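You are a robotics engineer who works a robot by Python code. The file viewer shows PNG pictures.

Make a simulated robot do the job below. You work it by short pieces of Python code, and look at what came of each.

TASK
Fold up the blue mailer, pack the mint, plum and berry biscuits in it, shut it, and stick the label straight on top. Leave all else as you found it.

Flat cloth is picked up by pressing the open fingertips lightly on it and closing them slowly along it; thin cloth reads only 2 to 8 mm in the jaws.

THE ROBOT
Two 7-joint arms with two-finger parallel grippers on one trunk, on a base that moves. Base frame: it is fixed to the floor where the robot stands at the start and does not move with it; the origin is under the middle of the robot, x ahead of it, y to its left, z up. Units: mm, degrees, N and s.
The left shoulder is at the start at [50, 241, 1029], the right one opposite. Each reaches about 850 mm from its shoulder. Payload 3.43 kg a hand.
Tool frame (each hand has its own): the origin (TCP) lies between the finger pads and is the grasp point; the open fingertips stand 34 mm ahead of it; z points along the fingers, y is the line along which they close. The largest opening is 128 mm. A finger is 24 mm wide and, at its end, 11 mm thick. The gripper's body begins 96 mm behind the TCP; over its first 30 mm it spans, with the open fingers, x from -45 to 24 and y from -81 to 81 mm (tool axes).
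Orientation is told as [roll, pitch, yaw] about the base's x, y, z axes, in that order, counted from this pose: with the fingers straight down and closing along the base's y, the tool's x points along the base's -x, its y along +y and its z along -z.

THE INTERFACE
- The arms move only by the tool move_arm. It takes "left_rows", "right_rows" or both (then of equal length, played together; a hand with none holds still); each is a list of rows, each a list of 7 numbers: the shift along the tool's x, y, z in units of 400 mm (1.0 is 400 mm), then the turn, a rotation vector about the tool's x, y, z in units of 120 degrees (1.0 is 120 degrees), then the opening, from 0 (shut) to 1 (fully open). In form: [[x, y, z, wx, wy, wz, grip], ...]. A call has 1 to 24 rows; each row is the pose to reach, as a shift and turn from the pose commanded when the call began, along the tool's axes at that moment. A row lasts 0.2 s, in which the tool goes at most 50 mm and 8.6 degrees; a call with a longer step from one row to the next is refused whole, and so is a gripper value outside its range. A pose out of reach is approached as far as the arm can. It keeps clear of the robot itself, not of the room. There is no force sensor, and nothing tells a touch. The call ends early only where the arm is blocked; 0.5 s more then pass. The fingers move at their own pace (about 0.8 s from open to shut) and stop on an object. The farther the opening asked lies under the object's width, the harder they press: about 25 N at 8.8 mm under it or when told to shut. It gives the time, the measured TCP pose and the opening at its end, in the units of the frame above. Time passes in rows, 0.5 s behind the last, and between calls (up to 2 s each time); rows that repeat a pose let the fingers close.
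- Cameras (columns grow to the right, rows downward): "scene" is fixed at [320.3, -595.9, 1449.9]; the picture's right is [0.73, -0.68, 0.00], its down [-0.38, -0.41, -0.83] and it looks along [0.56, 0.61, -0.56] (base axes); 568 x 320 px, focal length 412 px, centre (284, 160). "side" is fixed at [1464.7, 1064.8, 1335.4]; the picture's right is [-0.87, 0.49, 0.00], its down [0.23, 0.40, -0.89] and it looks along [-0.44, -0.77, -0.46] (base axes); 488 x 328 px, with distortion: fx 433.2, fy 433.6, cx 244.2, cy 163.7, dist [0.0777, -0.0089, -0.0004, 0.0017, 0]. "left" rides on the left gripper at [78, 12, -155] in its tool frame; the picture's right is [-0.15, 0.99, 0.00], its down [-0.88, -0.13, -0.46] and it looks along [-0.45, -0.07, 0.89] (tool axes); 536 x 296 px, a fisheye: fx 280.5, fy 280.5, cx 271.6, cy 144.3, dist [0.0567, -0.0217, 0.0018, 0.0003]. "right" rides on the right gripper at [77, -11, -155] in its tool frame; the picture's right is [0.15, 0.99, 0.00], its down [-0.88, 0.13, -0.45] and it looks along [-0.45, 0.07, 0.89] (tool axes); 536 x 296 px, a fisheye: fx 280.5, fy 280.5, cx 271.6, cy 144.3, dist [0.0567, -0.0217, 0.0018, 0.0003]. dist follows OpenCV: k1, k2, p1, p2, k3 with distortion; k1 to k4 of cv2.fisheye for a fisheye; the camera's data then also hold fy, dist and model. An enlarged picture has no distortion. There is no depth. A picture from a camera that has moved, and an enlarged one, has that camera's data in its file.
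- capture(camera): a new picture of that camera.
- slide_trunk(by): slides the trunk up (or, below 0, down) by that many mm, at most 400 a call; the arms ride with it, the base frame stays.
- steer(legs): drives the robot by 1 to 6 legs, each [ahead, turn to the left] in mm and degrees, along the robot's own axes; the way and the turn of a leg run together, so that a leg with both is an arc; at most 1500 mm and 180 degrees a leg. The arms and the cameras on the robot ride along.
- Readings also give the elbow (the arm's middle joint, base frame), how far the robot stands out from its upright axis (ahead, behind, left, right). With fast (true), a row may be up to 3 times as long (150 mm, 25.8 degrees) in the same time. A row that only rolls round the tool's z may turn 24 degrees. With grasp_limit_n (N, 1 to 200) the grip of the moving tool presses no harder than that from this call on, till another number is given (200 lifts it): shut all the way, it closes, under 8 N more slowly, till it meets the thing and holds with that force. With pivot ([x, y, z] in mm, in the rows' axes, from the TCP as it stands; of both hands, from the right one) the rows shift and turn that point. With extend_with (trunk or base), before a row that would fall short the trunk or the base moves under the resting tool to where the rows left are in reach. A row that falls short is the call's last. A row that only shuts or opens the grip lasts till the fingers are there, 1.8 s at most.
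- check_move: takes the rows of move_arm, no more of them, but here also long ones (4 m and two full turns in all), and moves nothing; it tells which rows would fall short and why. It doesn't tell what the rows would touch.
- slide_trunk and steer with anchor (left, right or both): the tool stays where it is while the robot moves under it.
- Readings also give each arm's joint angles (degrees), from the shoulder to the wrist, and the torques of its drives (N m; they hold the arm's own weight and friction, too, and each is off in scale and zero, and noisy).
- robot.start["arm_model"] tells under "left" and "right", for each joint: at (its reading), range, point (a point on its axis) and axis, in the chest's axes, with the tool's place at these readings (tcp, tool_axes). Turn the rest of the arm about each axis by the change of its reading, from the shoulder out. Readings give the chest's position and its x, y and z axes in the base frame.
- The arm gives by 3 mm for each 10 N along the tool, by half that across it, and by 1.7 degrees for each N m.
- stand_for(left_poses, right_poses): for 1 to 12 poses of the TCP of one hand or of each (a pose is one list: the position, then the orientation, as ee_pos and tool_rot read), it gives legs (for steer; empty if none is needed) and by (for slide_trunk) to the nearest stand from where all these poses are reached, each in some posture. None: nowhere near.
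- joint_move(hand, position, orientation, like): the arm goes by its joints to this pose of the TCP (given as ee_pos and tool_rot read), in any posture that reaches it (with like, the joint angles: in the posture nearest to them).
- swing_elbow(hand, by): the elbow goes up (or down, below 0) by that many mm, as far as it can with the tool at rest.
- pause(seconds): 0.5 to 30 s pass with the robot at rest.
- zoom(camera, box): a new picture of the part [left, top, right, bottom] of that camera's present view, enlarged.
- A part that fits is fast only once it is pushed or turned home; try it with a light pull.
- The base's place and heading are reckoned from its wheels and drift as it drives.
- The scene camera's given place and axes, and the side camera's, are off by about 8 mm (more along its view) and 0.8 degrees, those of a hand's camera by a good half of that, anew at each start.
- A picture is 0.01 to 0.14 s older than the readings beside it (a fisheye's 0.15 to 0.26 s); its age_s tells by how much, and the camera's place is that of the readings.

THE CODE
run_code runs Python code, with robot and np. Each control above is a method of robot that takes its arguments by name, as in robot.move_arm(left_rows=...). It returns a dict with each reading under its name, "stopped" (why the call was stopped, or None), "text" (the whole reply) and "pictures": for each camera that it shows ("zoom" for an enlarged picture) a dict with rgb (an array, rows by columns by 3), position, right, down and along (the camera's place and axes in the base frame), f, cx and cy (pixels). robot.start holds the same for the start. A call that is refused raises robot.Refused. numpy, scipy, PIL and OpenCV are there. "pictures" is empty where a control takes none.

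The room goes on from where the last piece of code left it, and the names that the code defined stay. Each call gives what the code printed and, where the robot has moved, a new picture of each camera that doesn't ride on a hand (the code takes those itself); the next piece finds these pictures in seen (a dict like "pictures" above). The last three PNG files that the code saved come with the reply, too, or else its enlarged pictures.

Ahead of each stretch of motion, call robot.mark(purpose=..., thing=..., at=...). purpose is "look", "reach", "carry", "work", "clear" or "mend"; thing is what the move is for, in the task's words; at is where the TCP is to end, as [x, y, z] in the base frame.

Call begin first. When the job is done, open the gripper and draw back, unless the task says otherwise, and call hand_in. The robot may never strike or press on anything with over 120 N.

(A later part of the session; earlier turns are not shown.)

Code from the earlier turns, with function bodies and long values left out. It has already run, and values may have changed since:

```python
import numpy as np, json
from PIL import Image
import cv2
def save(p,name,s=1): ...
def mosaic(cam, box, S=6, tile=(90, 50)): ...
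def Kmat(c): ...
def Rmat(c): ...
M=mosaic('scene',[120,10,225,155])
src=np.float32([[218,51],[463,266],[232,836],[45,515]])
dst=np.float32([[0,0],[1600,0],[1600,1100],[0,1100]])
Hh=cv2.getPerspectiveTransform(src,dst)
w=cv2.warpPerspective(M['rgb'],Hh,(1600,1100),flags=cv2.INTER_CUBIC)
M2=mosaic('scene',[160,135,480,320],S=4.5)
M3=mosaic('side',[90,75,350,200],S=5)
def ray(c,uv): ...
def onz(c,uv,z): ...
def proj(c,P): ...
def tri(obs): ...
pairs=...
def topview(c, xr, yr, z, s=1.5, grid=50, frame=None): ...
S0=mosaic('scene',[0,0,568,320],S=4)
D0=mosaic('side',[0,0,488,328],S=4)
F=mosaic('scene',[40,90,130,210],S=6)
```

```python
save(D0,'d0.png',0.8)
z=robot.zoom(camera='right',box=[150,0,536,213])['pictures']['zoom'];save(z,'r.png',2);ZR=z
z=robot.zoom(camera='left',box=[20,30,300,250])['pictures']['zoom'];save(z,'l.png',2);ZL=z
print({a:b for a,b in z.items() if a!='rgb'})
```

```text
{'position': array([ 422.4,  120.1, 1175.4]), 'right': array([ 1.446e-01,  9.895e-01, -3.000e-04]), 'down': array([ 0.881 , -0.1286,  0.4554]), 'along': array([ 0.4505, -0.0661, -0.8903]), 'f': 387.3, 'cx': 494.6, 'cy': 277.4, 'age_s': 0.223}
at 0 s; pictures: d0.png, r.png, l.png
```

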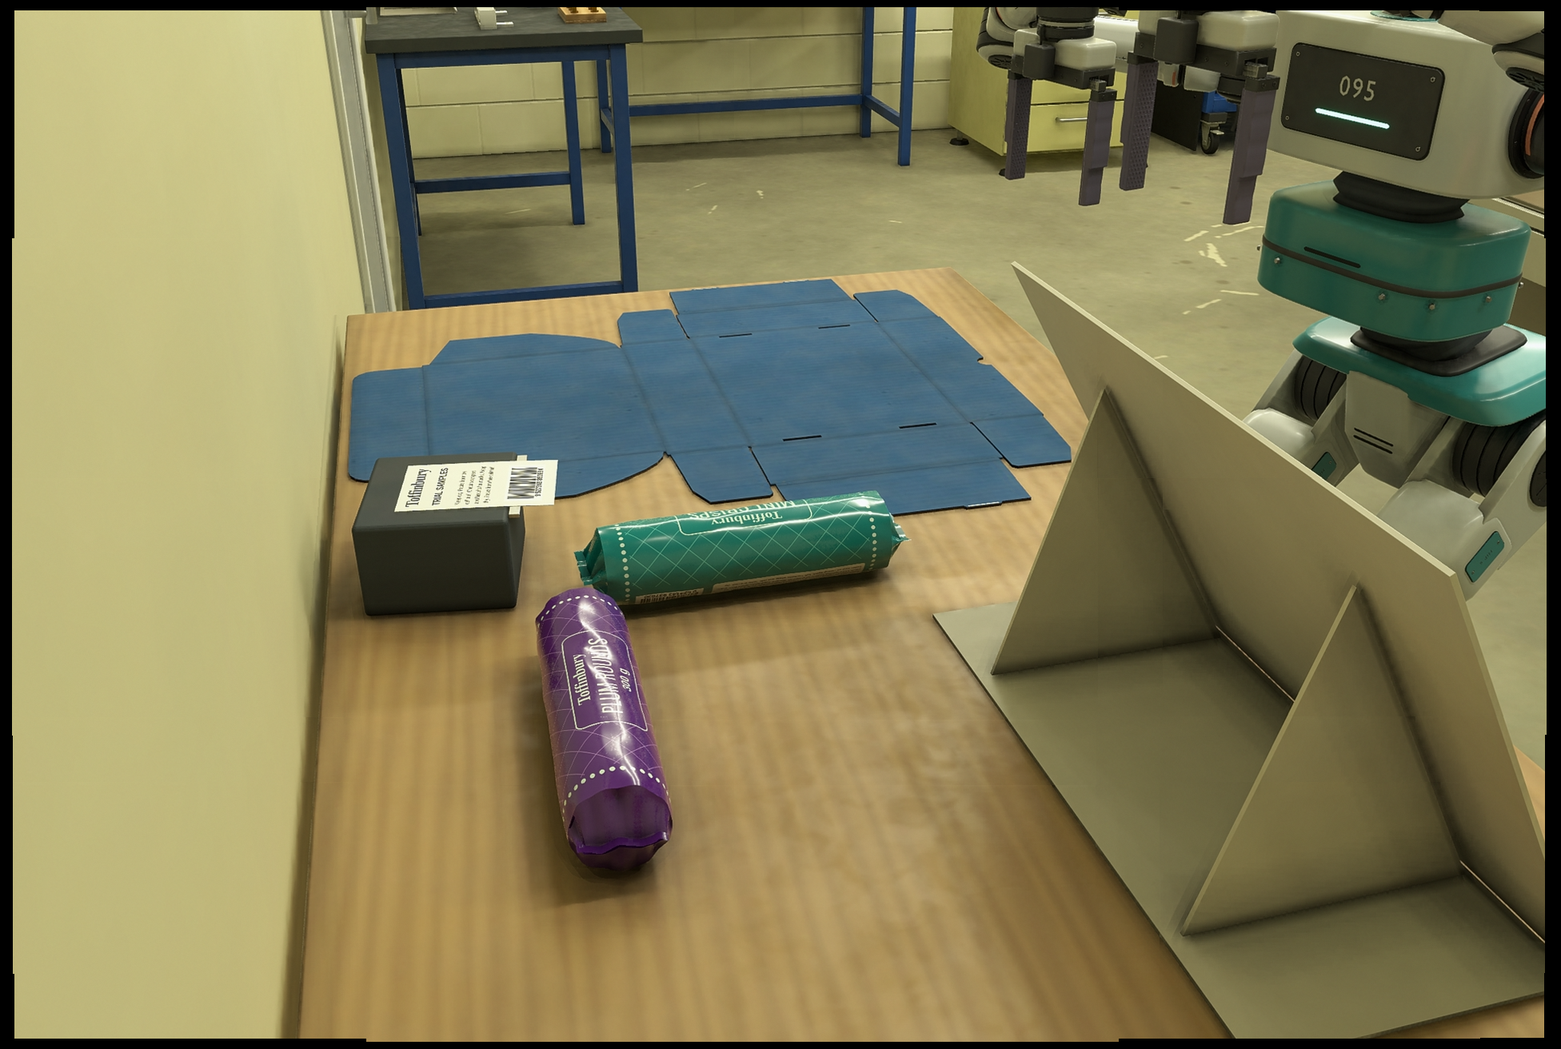

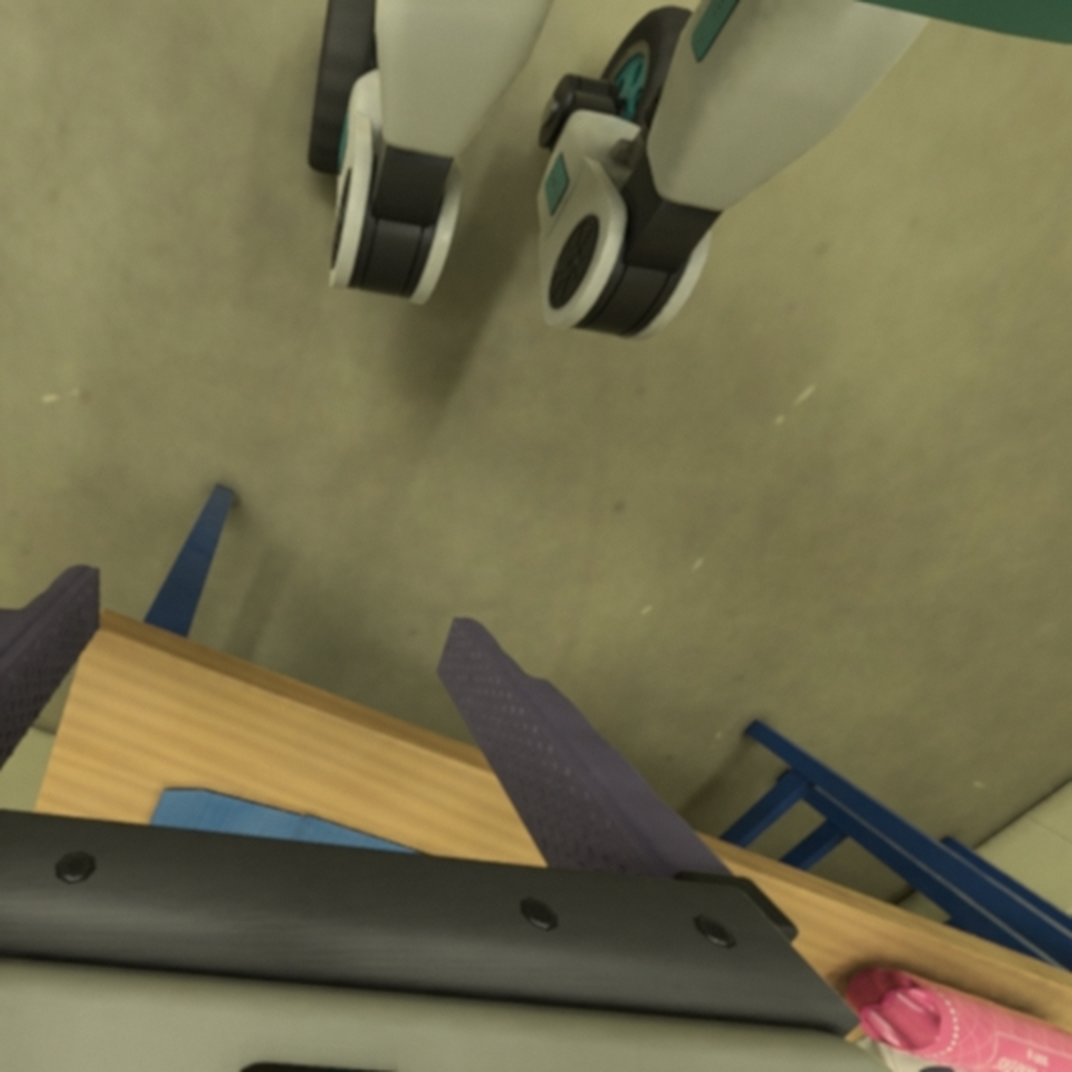

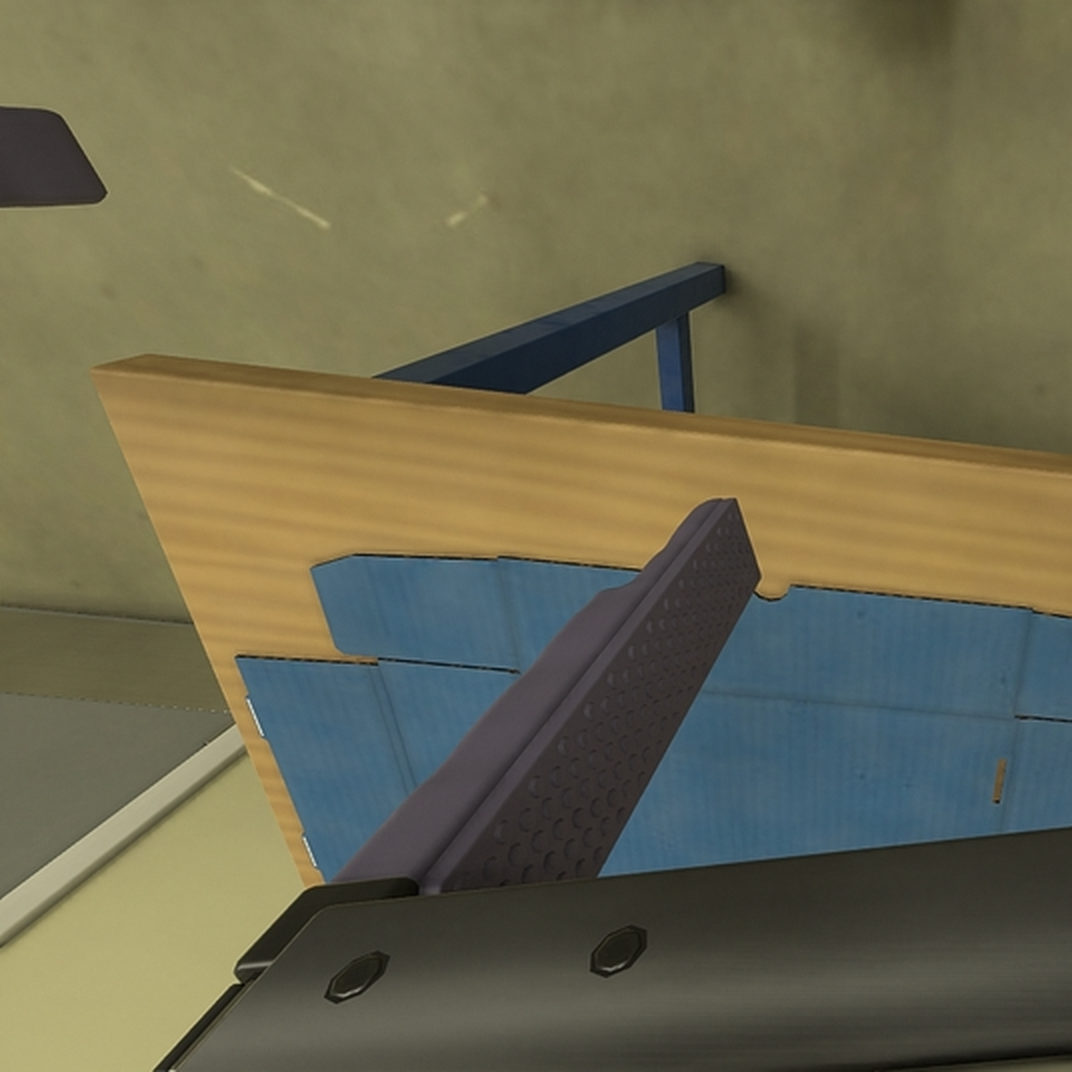

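```python
from scipy.spatial.transform import Rotation as Rot
from scipy.optimize import least_squares
def adj(c,p):
    c=dict(c);R=Rot.from_rotvec(np.radians(p[3:6])).as_matrix()
    c['position']=np.array(c['position'])+p[:3]
    for k in('right','down','along'): c[k]=R@np.array(c[k])
    return c
obs=[] # (cam,view,name,uv,sigma px)
for k,(a,b) in pairs.items():
    obs+= [('scene',M2,k,a,1.5),('side',M3,k,b,1.5)]
for k,uv in {'FL':(1016,716),'FR':(519,672),'FtopL':(1031,608),'FtopR':(498,557),'notchL':(791,586),'inRF':(236,657),'tabFR':(92,371),'earFRa':(311,567),'earFRb':(352,555)}.items():
    obs.append(('left',ZL,k,np.array(uv)/2,1.0))
for k,uv in {'tabFR':(100,630),'earFRa':(167,790),'earFRb':(205,790)}.items():
    obs.append(('right',ZR,k,np.array(uv)/2,1.5))
obs+=[('side',M3,'inRF',(849,62),1.5),('side',M3,'tabFR',(1037,42),2),('side',M3,'earFRa',(953,78),2.5),('side',M3,'tabBR',(92,118),2)]
Lp=np.array(robot.start['left_ee_pos']);Rp=np.array(robot.start['right_ee_pos'])
fixed={'Lf1':Lp+[-12,64,-34],'Lf2':Lp+[12,64,-34],'Lg1':Lp+[12,-64,-34],'Lg2':Lp+[-12,-64,-34],'Rg1':Rp+[12,-64,-34],'Rg2':Rp+[-12,-64,-34],'Rf1':Rp+[12,64,-34]}
def d0(u,v): return (u/1.3+1150,v/1.3)
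obs+=[('scene',F,'Lf1',(303/1.4,643/1.4),2),('scene',F,'Lf2',(403/1.4,608/1.4),2),
('side',D0,'Lg1',d0(331,309),2),('side',D0,'Lg2',d0(365,307),2),('side',D0,'Rg1',d0(143,292),2),('side',D0,'Rg2',d0(171,290),2),
('left',ZL,'Lg2',(735/2,498/2),2),('left',ZL,'Lg1',(762/2,580/2),2),('left',ZL,'Rf1',(107/2,195/2),6),('right',ZR,'Rf1',(438/2,668/2),3)]
names=sorted({o[2] for o in obs}-set(fixed));cams=['scene','side','left','right']
def unpack(x):
    cp={c:x[6*i:6*i+6] for i,c in enumerate(cams)};zt=x[24]
    P=dict(fixed)
    for i,n in enumerate(names): P[n]=np.array([x[25+2*i],x[26+2*i],zt-(3 if n.startswith('tab') else 0)])
    return cp,zt,P
def res(x):
    cp,zt,P=unpack(x);r=[]
    for c,v,n,uv,s in obs: r+=list((proj(adj(v,cp[c]),P[n])[0]-uv)/s)
    for c in cams:
        s=(5,0.5) if c in('scene','side') else (3,0.3)
        r+=list(cp[c][:3]/s[0])+list(cp[c][3:]/s[1])
    return np.array(r)
x0=np.zeros(25+2*len(names));x0[24]=803
for i,n in enumerate(names):
    o=[o for o in obs if o[2]==n][0];x0[25+2*i:27+2*i]=onz(o[1],o[3],803)[:2]
sol=least_squares(res,x0,loss='soft_l1');CP,zt,P=unpack(sol.x)
cov=np.linalg.inv(sol.jac.T@sol.jac)
print(zt,np.sqrt(cov[24,24]));print({k:v.round(2) for k,v in CP.items()})
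r=res(sol.x)
for i,o in enumerate(obs):
    if np.abs(r[2*i:2*i+2]).max()>1.3: print(o[0],o[2],r[2*i:2*i+2].round(1))
for n in names: print(n,P[n].round(1))
print('leg',onz(adj(ZL,CP['left']),[(725/2,265/2),(725/2,293/2)],0), onz(adj(ZR,CP['right']),[(234/2,490/2),(753/2,722/2),(745/2,733/2)],0))
```

```text
801.4077732865994 1.1592215403108825
{'scene': array([ 9.51,  5.24, -5.13,  0.09, -0.48, -0.16]), 'side': array([ 4.13, -0.97,  1.28,  0.32, -0.11,  0.23]), 'left': array([-2.26,  1.97, -3.34,  0.03, -0.1 , -0.09]), 'right': array([-1.51, -3.4 , -2.44, -0.07,  0.21, -0.04])}
side Lg1 [1.5 0.5]
left Rf1 [-3.   0.7]
BL [929.5  40.4 801.4]
BR [ 853.7 -242.6  801.4]
FL [718.9  94.6 801.4]
FR [ 644.1 -187.6  801.4]
FtopL [645.8 112.1 801.4]
FtopR [ 571.5 -167.7  801.4]
dR1 [1085.5 -362.2  801.4]
dR2 [1000.6 -341.2  801.4]
earFRa [ 562.  -270.4  801.4]
earFRb [ 558.6 -244.7  801.4]
inLF [768.2 248.4 801.4]
inRB [ 804.6 -395.2  801.4]
inRF [ 610.3 -344.7  801.4]
lidFR [1132.  -304.   801.4]
lidL [1001.9   14.   801.4]
lidR [ 930.1 -255.4  801.4]
notchL [611.7 -16.6 801.4]
notchR [605.8 -39.5 801.4]
tabBR [1162.1 -509.4  798.4]
tabFR [ 447.7 -319.6  798.4]
leg [[ 500.73725535 -270.1871195     0.        ]
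 [ 537.71796389 -281.67756274    0.        ]] [[ 496.09147423 -281.87328173    0.        ]
 [ 849.31007326 1014.32142614    0.        ]
 [ 881.76157376 1012.4443297     0.        ]]
at 0 s; pictures: none, as the robot has not moved
```

```python
O0=np.array([786.5,-73.8,798.5]);A0=-14.75
def Rz(a): return Rot.from_euler('z',a,degrees=True).as_matrix()
def T2W0(P): return np.array(P,float)@Rz(A0).T+O0
def W02T(P): return (np.array(P,float)-O0)@Rz(A0)
def camT(c,name):
    c=adj(c,CP[name]);c['position']=W02T(c['position'])
    for k in('right','down','along'): c[k]=c[k]@Rz(A0)
    return c
for n in names: print(n,W02T(P[n]).round(1))
print('legs',W02T([[500,-270,0],[538,-282,0],[849,1014,0]]).round(0),'robot',W02T([0.7,-1.5,0]))
Image.fromarray(topview(camT(S0,'scene'),(-280,500),(-350,350),3,s=1.9,grid=50)).save('top.png')
B=mosaic('scene',[215,70,375,155],S=6);save(B,'b.png',1.5)
B2=mosaic('side',[95,135,295,285],S=6);save(B2,'b2.png',1.0)
```

```text
BL [109.2 146.9   2.9]
BR [ 108.  -146.2    2.9]
FL [-108.2  145.6    2.9]
FR [-108.7 -146.3    2.9]
FtopL [-183.4  144.     2.9]
FtopR [-184.  -145.5    2.9]
dR1 [ 362.6 -202.8    2.9]
dR2 [ 275.1 -204.1    2.9]
earFRa [-167.  -247.3    2.9]
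earFRb [-176.9 -223.3    2.9]
inLF [-99.8 306.9   2.9]
inRB [  99.4 -306.2    2.9]
inRF [-101.4 -306.8    2.9]
lidFR [ 392.7 -134.7    2.9]
lidL [186.  139.8   2.9]
lidR [ 185.1 -139.     2.9]
notchL [-183.7   10.8    2.9]
notchR [-183.5  -12.8    2.9]
tabBR [ 4.741e+02 -3.256e+02 -1.000e-01]
tabFR [-2.651e+02 -3.239e+02 -1.000e-01]
legs [[-227. -263. -798.]
 [-187. -265. -798.]
 [-217. 1068. -798.]] robot [-778.31241965 -130.14878952 -798.5       ]
at 0 s; pictures: top.png, b.png, b2.png
```

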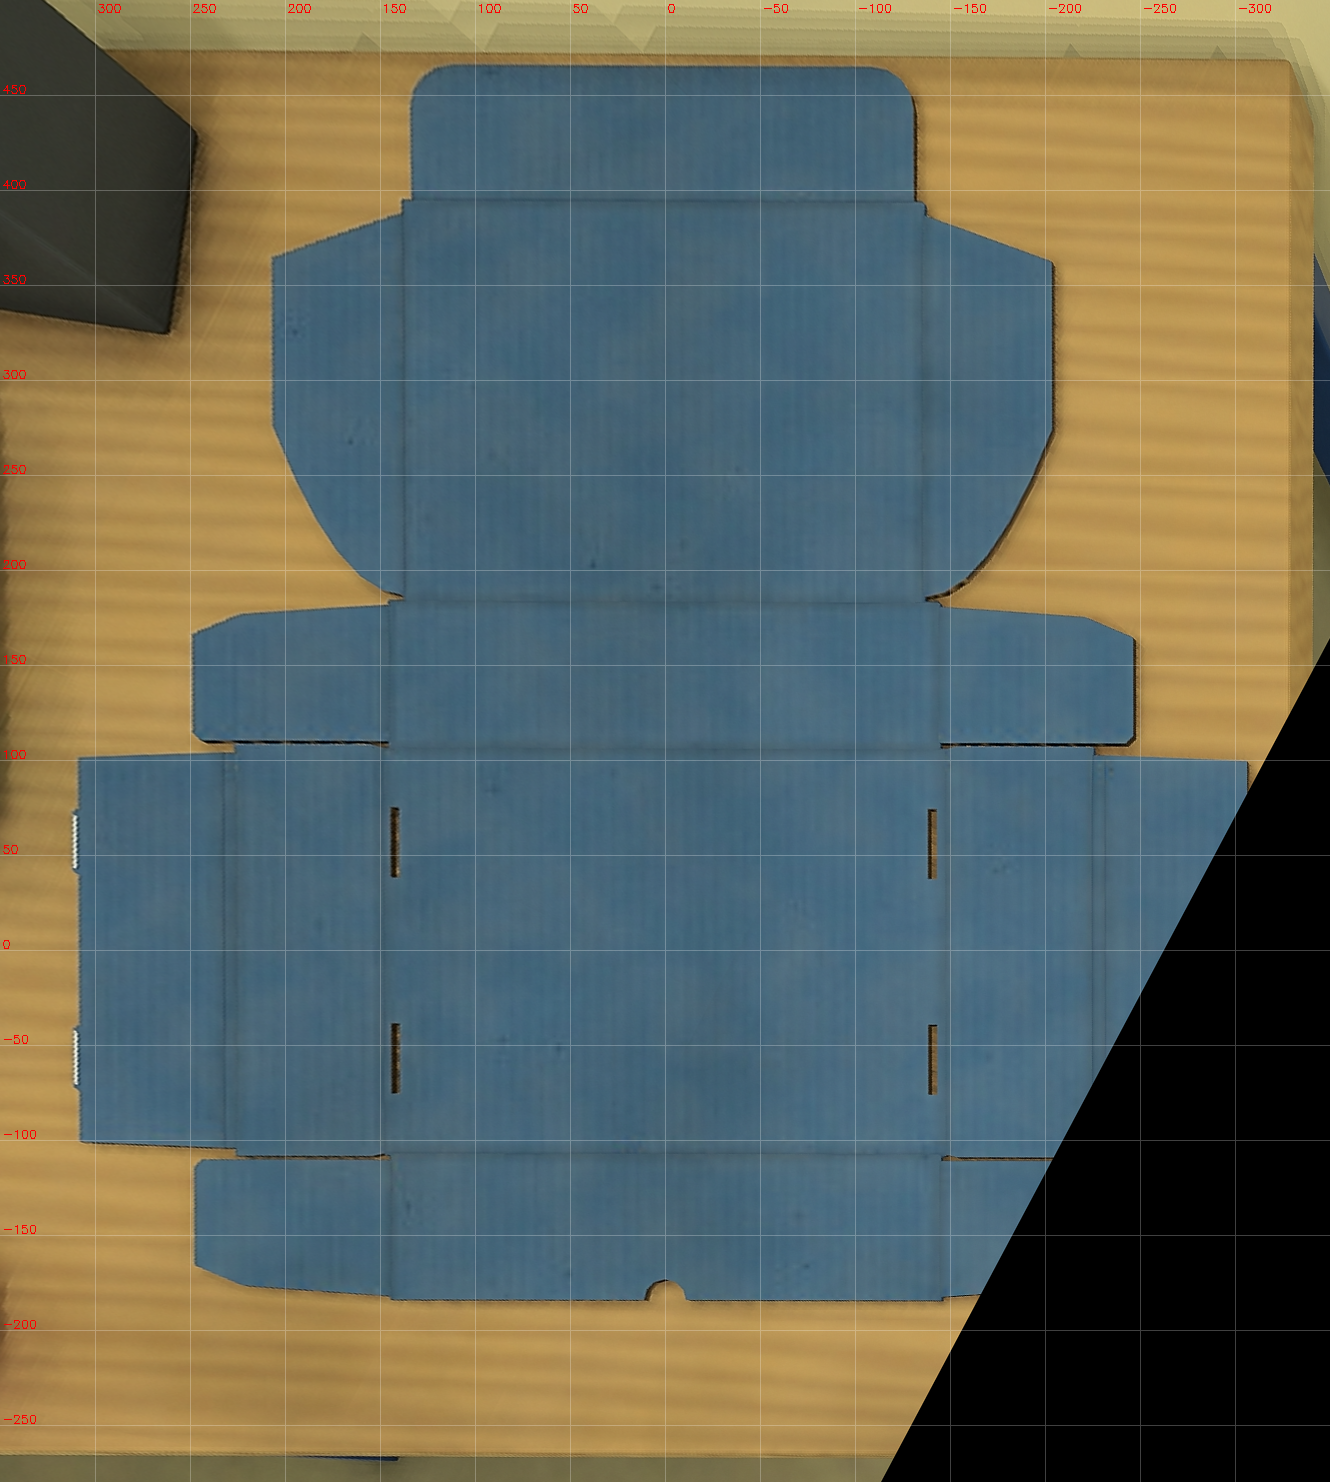

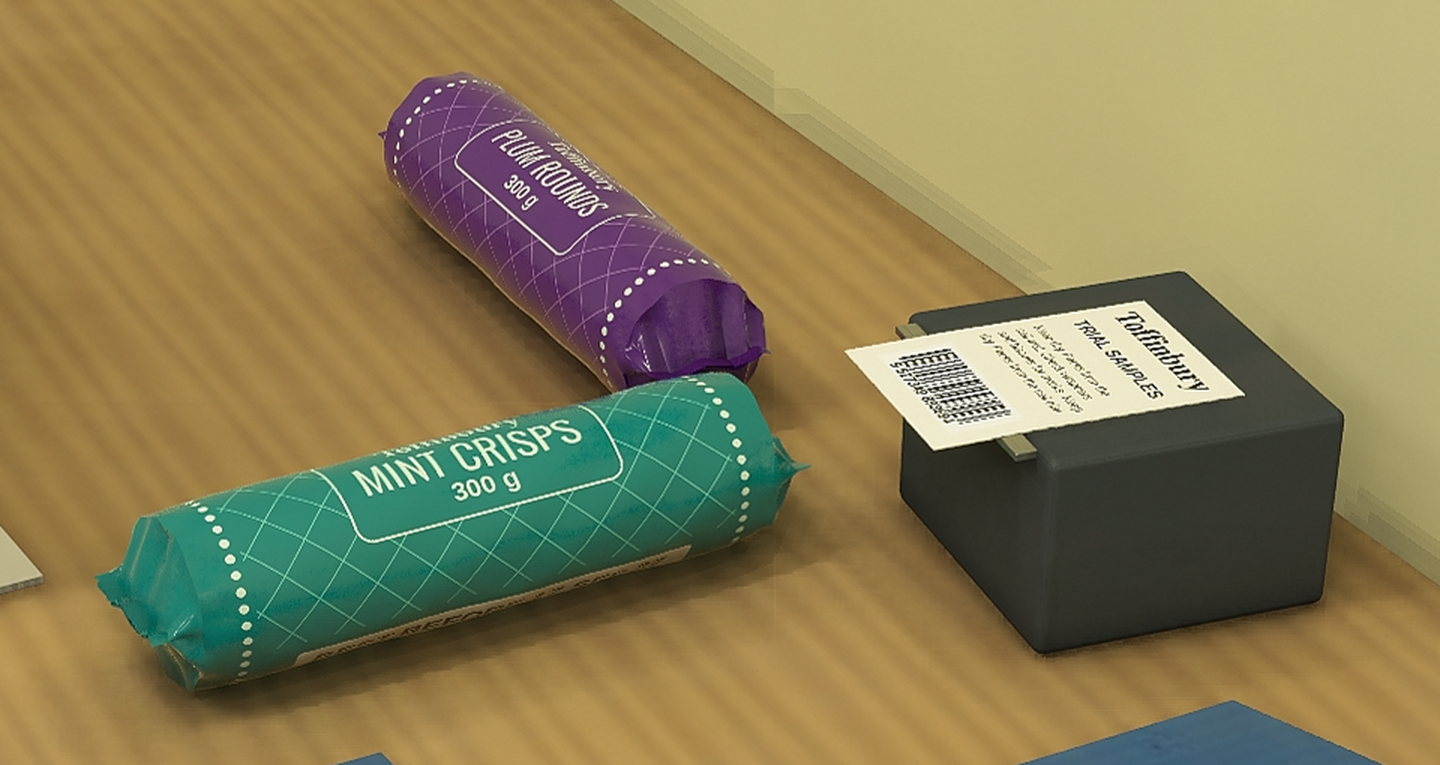

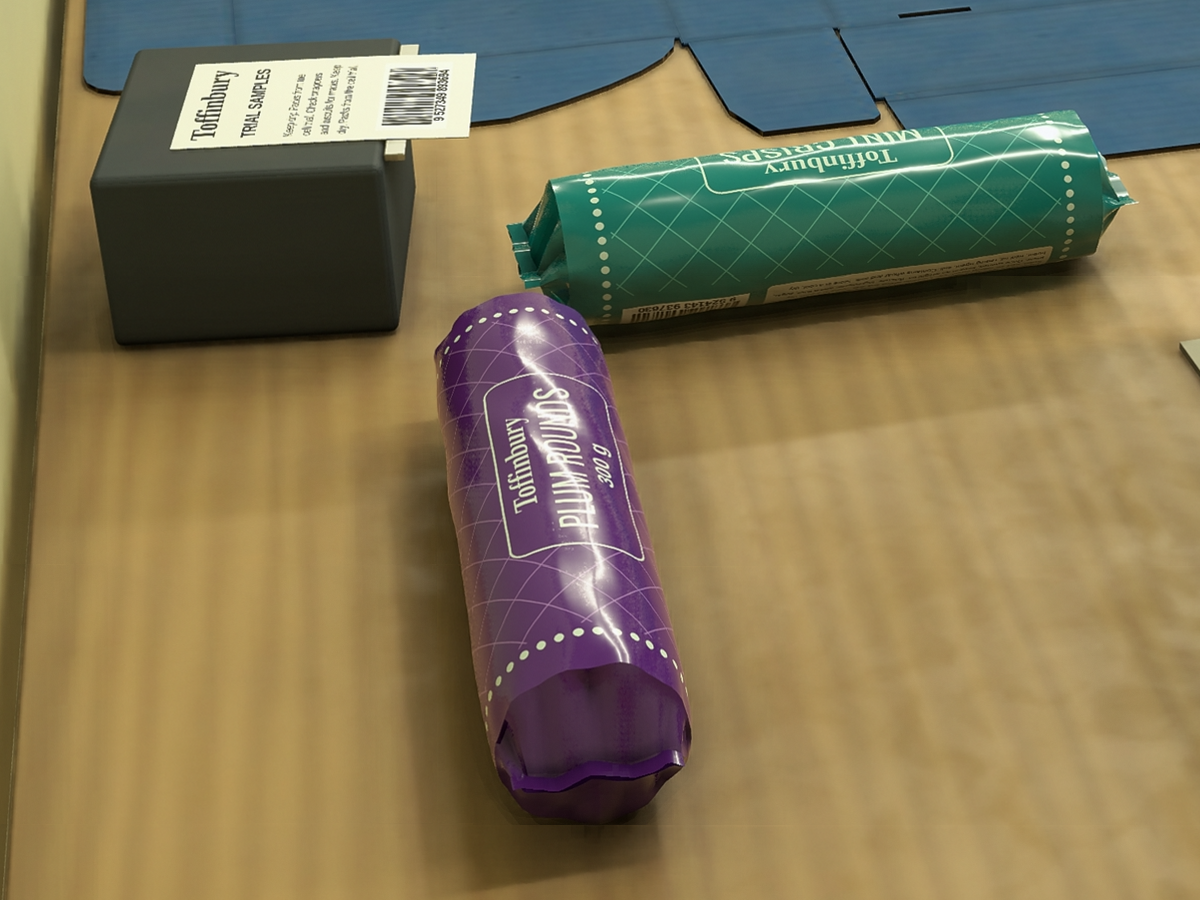

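```python
bs=camT(B,'scene');bd=camT(B2,'side');s0=camT(S0,'scene');dd=camT(D0,'side');mm=camT(M,'scene');m3=camT(M3,'side')
for k,a,b in [('lab near L',(846,350),(469,136)),('lab near R',(933,450),(476,54)),('lab far L',(1145,301),(170,149)),('lab far R',(1245,394),(196,65))]:
    print(k,tri([(bs,np.array(a)/1.5),(bd,b)]))
print('sheet top R',tri([(mm,(463,266)),(m3,(1133,36))]),'top L',tri([(mm,(218,51)),(dd,(1452/0.8,574/0.8))]))
print('sheet base',onz(mm,[(236,840),(598,747),(45,520)],0).round(0))
print('mint',onz(bs,np.array([(165,595),(775,440)])/1.5,30).round(0), onz(bd,[(545,245),(1100,185)],30).round(0))
print('plum',onz(bs,np.array([(435,125),(690,345)])/1.5,30).round(0), onz(bd,[(520,350),(595,745)],30).round(0))
print('berry',onz(s0,np.array([(127,126),(142,160)])*4,30).round(0))
# robot outline by symmetry
dW=adj(D0,CP['side'])
def sym(a,b):
    def f(x): return np.r_[proj(dW,[x[0],x[1],x[2]])[0]-np.array(a)/0.8,proj(dW,[x[0],-x[1],x[2]])[0]-np.array(b)/0.8]
    s=least_squares(f,[100,100,800]);return s.x.round(0),s.fun.round(0)
print('display',sym((1440,70),(1297,42)),'waist',sym((1383,297),(1266,246)),'hip',sym((1440,405),(1297,345)))
rW=adj(ZR,CP['right'])
def sym2(a,b):
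    def f(x): return np.r_[proj(rW,[x[0],x[1],x[2]])[0]-np.array(a)/2,proj(rW,[x[0],-x[1],x[2]])[0]-np.array(b)/2]
    s=least_squares(f,[100,100,300]);return s.x.round(0),s.fun.round(0)
print('knee',sym2((610,333),(385,293)),sym2((560,325),(420,302)),'wheel',onz(rW,[(310/2,165/2)],90))
AM=robot.start['arm_model']
def fk(h,q,pts=False):
    m=AM[h];R=np.eye(3);t=np.zeros(3);ax=[];pp=[]
    for i in range(7):
        a=np.array(m['axis'][i]);a=a/np.linalg.norm(a);p=np.array(m['point'][i])
        ax.append(R@a);pp.append(R@p+t)
        th=np.radians(q[i]-m['at'][i]);K=np.array([[0,-a[2],a[1]],[a[2],0,-a[0]],[-a[1],a[0],0]])
        Ri=np.eye(3)+np.sin(th)*K+(1-np.cos(th))*K@K
        t=t+R@(p-Ri@p);R=R@Ri
    pos=R@np.array(m['tcp'])+t;Rt=R@np.array(m['tool_axes']).T
    return (pos,Rt,np.array(ax),np.array(pp)) if pts else (pos,Rt)
def ik(h,pos,Rt,q0,it=80,w=0.15):
    rg=np.array(AM[h]['range']);q=np.array(q0,float);mid=rg.mean(1);half=(rg[:,1]-rg[:,0])/2
    for k in range(it):
        p,R,ax,pp=fk(h,q,True)
        e=np.r_[(pos-p)/300,Rot.from_matrix(Rt@R.T).as_rotvec()]
        J=np.vstack([np.cross(ax,p-pp).T/300,ax.T])
        Ji=J.T@np.linalg.inv(J@J.T+1e-3*np.eye(6))
        g=-((q-mid)/half)**5*w*(k<it-15)
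        dq=Ji@e+(np.eye(7)-Ji@J)@g
        dq*=min(1,0.2/max(np.abs(dq).max(),1e-9))
        q=np.clip(q+np.degrees(dq),rg[:,0],rg[:,1])
    p,R=fk(h,q)
    return q,np.linalg.norm(pos-p)+300*np.linalg.norm(Rot.from_matrix(Rt@R.T).as_rotvec()),np.minimum(q-rg[:,0],rg[:,1]-q).min()
R0=np.diag([-1.,1,-1])
def Rx(a): return Rot.from_euler('x',a,degrees=True).as_matrix()
def Ry(a): return Rot.from_euler('y',a,degrees=True).as_matrix()
def ori(yaw=0,lu=0,lv=0):
    # lu: hand's top leans toward +u, lv: toward +v
    return Ry(lu)@Rx(-lv)@Rz(yaw)@R0
tests={'right':[((-150,-30,34),ori(-90,-4)),((-50,-30,105),ori(-90,0)),((145,-210,34),ori(0,0,-4)),((160,-146,90),ori(0,-25)),((36,-146,70),ori(0,-25)),((0,-270,34),ori(0,0,-4)),((0,-146,50),ori(0)),((0,-130,110),ori(0,0,-30)),((20,-70,31),ori(-90,0,-35))],
'left':[((20,70,31),ori(90,0,35)),((0,270,34),ori(0,0,4)),((0,146,50),ori(0)),((130,220,70),ori(0,-25)),((-130,220,70),ori(0,0)),((-190,480,45),ori(90)),((170,390,45),ori(0,-30)),((270,560,45),ori(90,-15,-35)),((70,0,50),ori(90,-10))]}
for (ru,rv,tz) in [(-470,-20,0),(-470,-20,100),(-440,-20,60),(-440,-20,120),(-440,-20,180)]:
    print(ru,rv,tz)
    for h in tests:
        out=[]
        for p,R in tests[h]:
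            q,e,m=ik(h,np.array(p)-[ru,rv,1028.8+tz-798.5],R,AM[h]['at'])
            out.append(f"{e:.0f}/{m:.0f}")
        print('  ',h,out)
```

```text
lab near L (array([305.91208169, 362.36563362,  76.31359996]), [0.3, 0.3])
lab near R (array([294.51885752, 287.45080221,  75.56586394]), [0.1, 0.1])
lab far L (array([418.69733203, 345.42455868,  76.81731528]), [0.6, 0.6])
lab far R (array([407.49377655, 270.7563694 ,  76.53592958]), [0.5, 0.5])
sheet top R (array([  4.32947986, 465.62293982, 265.6985389 ]), [1.7, 1.7]) top L (array([ -4.97975472, 883.20041461, 266.26913265]), [2.0, 2.0])
sheet base [[-144.  466.    0.]
 [  47.  469.    0.]
 [-155.  893.    0.]]
mint [[ 63. 391.  30.]
 [297. 392.  30.]] [[280. 374.  30.]
 [ 52. 380.  30.]]
plum [[313. 704.  30.]
 [307. 473.  30.]] [[300. 449.  30.]
 [306. 674.  30.]]
berry [[-205.  602.   30.]
 [-206.  386.   30.]]
display (array([ 144.,   96., 1079.]), array([ 0., -1., -0.,  1.])) waist (array([148.,  89., 837.]), array([ 2., -6., -2.,  6.])) hip (array([ 31., 111., 685.]), array([ 1., -1., -1.,  1.]))
knee (array([198., 128., 395.]), array([-0.,  0.,  0., -0.])) (array([195.,  83., 367.]), array([-0.,  1.,  0., -0.])) wheel [  19.97339055 -223.01707507   90.        ]
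-470 -20 0
   right ['0/25', '0/29', '0/22', '0/39', '0/33', '0/26', '0/28', '0/35', '0/47']
   left ['0/49', '0/25', '0/27', '0/40', '0/15', '0/24', '0/14', '66/11', '0/33']
-470 -20 100
   right ['0/26', '0/33', '0/21', '0/46', '0/33', '0/34', '0/33', '0/42', '0/53']
   left ['0/52', '0/33', '0/33', '0/45', '0/13', '0/26', '0/17', '75/0', '0/34']
-440 -20 60
   right ['0/20', '0/33', '0/28', '0/42', '0/25', '0/31', '0/31', '0/36', '0/43']
   left ['0/42', '0/31', '0/31', '0/43', '0/7', '0/21', '0/20', '38/0', '0/37']
-440 -20 120
   right ['0/22', '0/35', '0/27', '0/46', '0/27', '0/36', '0/35', '0/36', '0/47']
   left ['0/46', '0/36', '0/35', '0/45', '0/8', '0/23', '0/21', '48/2', '0/36']
-440 -20 180
   right ['0/27', '0/36', '0/25', '0/46', '0/31', '0/42', '0/38', '0/39', '0/52']
   left ['0/51', '0/36', '0/39', '0/43', '0/11', '0/27', '0/23', '63/4', '0/35']
at 0 s; pictures: none, as the robot has not moved
```

```python
def arc_end(s,legs):
    x,y,h=s
    for a,t in legs:
        if abs(t)<1e-6: x+=a*np.cos(np.radians(h));y+=a*np.sin(np.radians(h))
        else:
            r=a/np.radians(t);x+=r*(np.sin(np.radians(h+t))-np.sin(np.radians(h)));y-=r*(np.cos(np.radians(h+t))-np.cos(np.radians(h)))
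        h+=t
    return np.array([x,y,h])
s=least_squares(lambda p:arc_end((-778.3,-130.1,14.75),[(p[0],p[1]),(p[0],-p[1]-14.75)])[:2]-[-455,5],[170,20])
legs=[[float(s.x[0]),float(s.x[1])],[float(s.x[0]),float(-s.x[1]-14.75)]];print(legs)
robot.mark(purpose='reach',thing='blue mailer',at=T2W0([45,115,322]).tolist())
r=robot.slide_trunk(by=100)
r=robot.steer(legs=legs);print(r['text']);ST=r
```

```text
[[177.78040653042663, 23.190493375636102], [177.78040653042663, -37.9404933756361]]
time: 5.4
left_ee_pos: [859.8, 22.7, 1120.0]
left_tool_rot: [-0.1, 0.0, -14.9]
left_gripper_width: 128.1
left_joint angles: [115.9, 20.0, -88.1, 70.6, -69.9, 107.7, -125.7]
left_joint torques: [10.92, 3.33, 3.99, -1.58, 0.0, 0.22, -0.13]
left_elbow: [739.4, 281.3, 1255.8]
right_ee_pos: [660.3, -266.7, 1045.0]
right_tool_rot: [0.1, 0.0, -15.0]
right_gripper_width: 128.1
right_joint angles: [94.5, 50.2, -65.3, 114.5, -74.8, 114.1, -111.8]
right_joint torques: [10.43, -1.29, 6.29, -1.21, 0.1, -0.03, 0.01]
right_elbow: [482.6, -472.4, 1154.1]
trunk travel left (down, up): [-300.0, 101.0]
robot x, y, heading: [351.0, 47.5, -15.1]
stands out: [547.0, 280.0, 392.0, 536.0]
chest position: [350.5, 46.5, 1128.0]
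chest axes: [[0.9657, -0.2595, -0.0002], [0.2595, 0.9657, 0.0001], [0.0002, -0.0002, 1.0]]
at 5 s; pictures: scene, side
```

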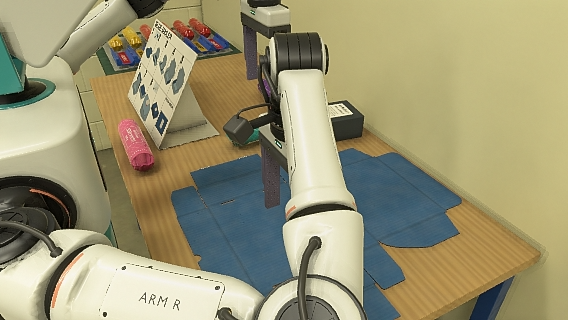

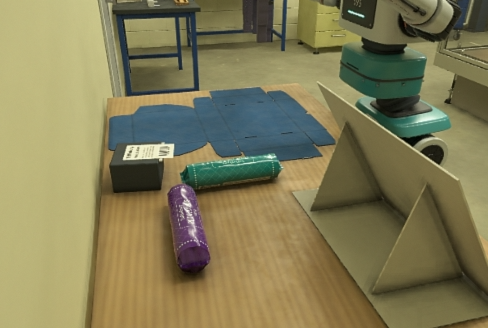

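```python
L1=robot.capture(camera='left')['pictures']['left'];R1=robot.capture(camera='right')['pictures']['right']
ZL1=robot.zoom(camera='left',box=[60,0,480,296])['pictures']['zoom'];ZR1=robot.zoom(camera='right',box=[60,0,480,296])['pictures']['zoom']
save(L1,'l.png',2.5);save(R1,'r.png',2.5)
F1=mosaic('scene',[225,20,320,220],S=6);save(F1,'f.png',1)
```

```text
at 5 s; pictures: l.png, r.png, f.png
```

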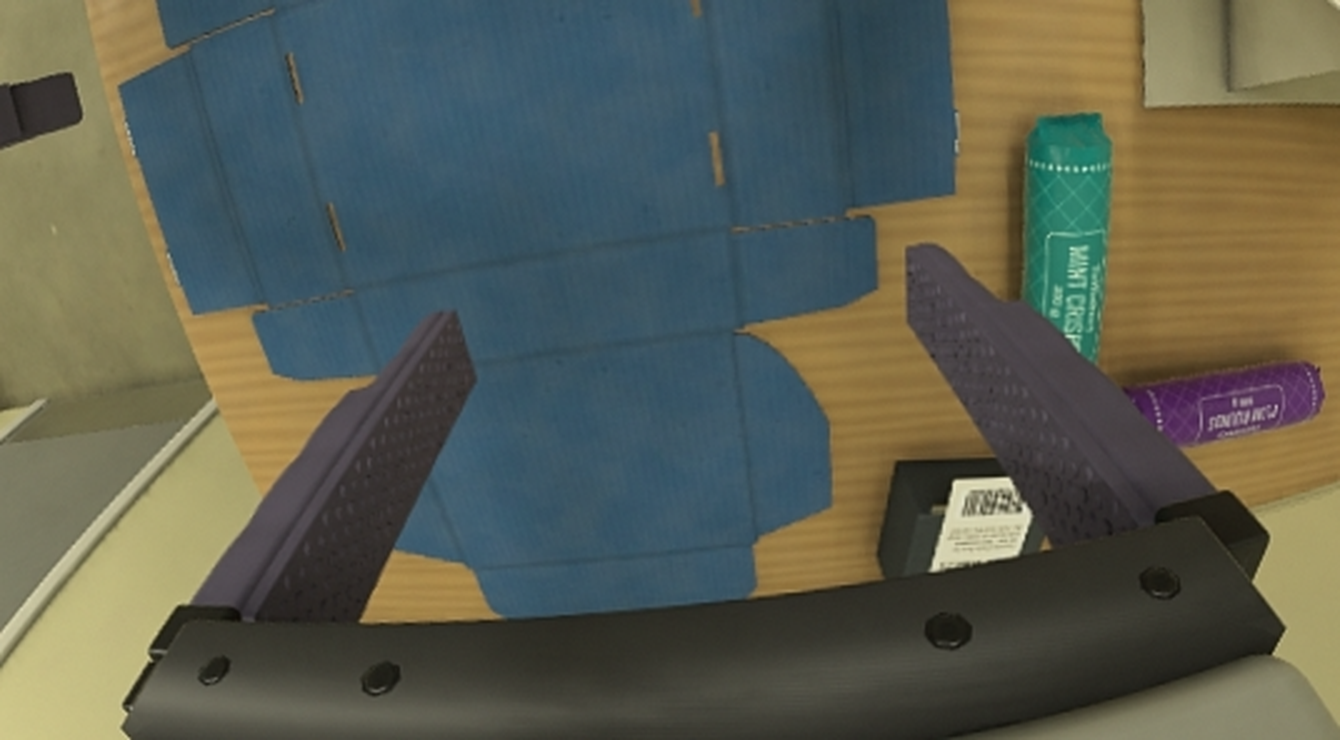

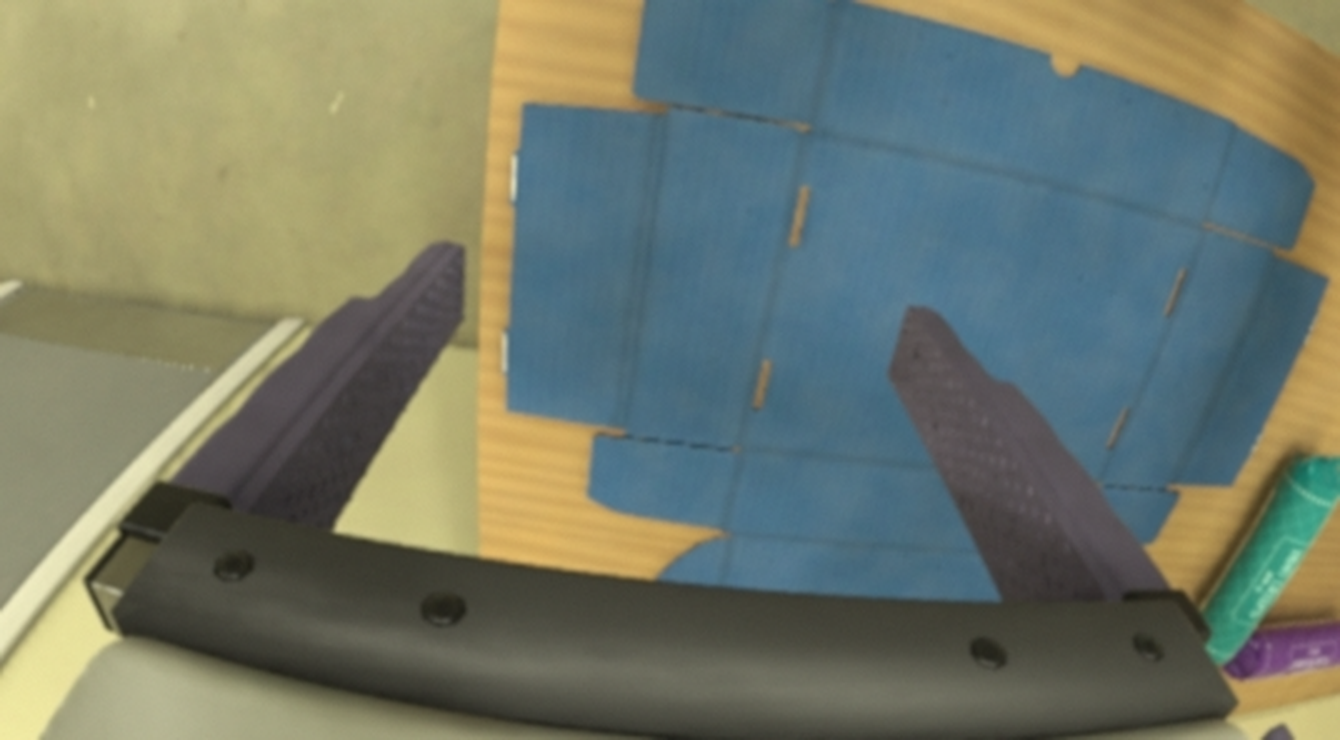

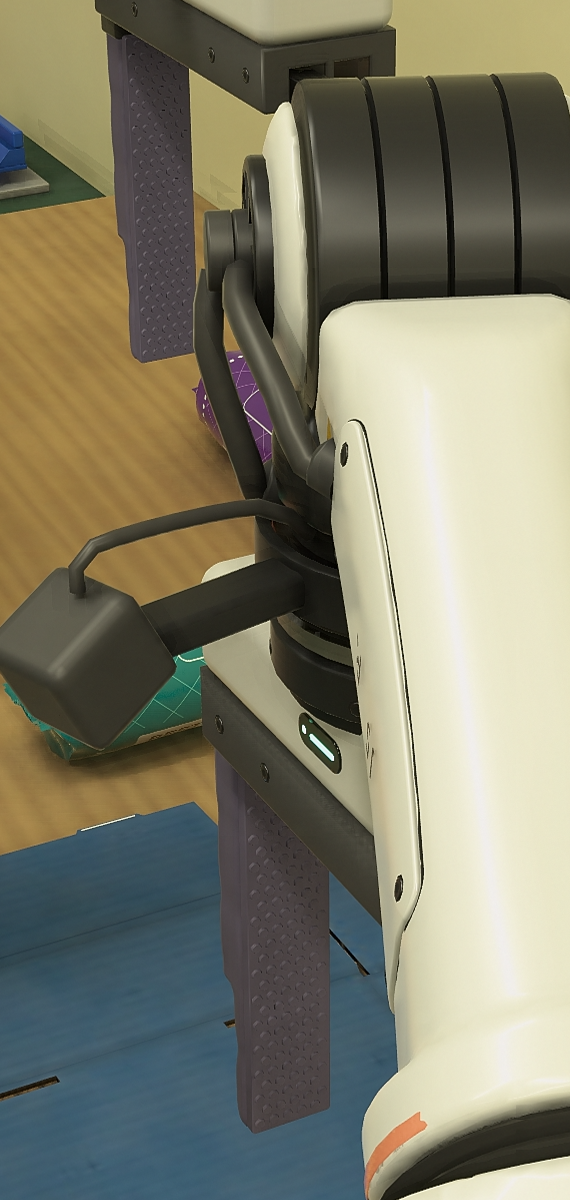

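```python
def poseW(r,h): return np.array(r[h+'_ee_pos']),Rot.from_euler('xyz',r[h+'_tool_rot'],degrees=True).as_matrix()@R0
TZ={}
ims=[]
for h,boxes in {'left':[[150,105,220,175],[340,80,410,150]],'right':[[145,80,215,150],[330,105,400,175]]}.items():
    for i,b in enumerate(boxes):
        z=robot.zoom(camera=h,box=b)['pictures']['zoom'];TZ[h,i]=z
        p,R=poseW(ST,h);im=z['rgb'].copy();s=-1 if i==0 else 1
        g=np.clip((im/255.)**0.6*255,0,255).astype(np.uint8)
        for x in(-12,12):
            uv=proj(z,p+R@[x,s*64,34])[0];cv2.circle(g,tuple(int(round(a)) for a in uv),2,(255,0,0),-1);print(h,i,x,uv.round(1))
        ims.append(g)
print(ims[0].shape)
Image.fromarray(np.vstack([np.hstack(ims[:2]),np.hstack(ims[2:])])).save('t.png')
```

```text
left 0 -12 [324.3 313.3]
left 0 12 [259.8 110.4]
left 1 -12 [117.9 341.9]
left 1 12 [116.8 133.4]
right 0 -12 [311.6 360.8]
right 0 12 [311.5 148.4]
right 1 -12 [136.7 331.1]
right 1 12 [198.6 132.6]
(536, 536, 3)
at 5 s; pictures: t.png
```

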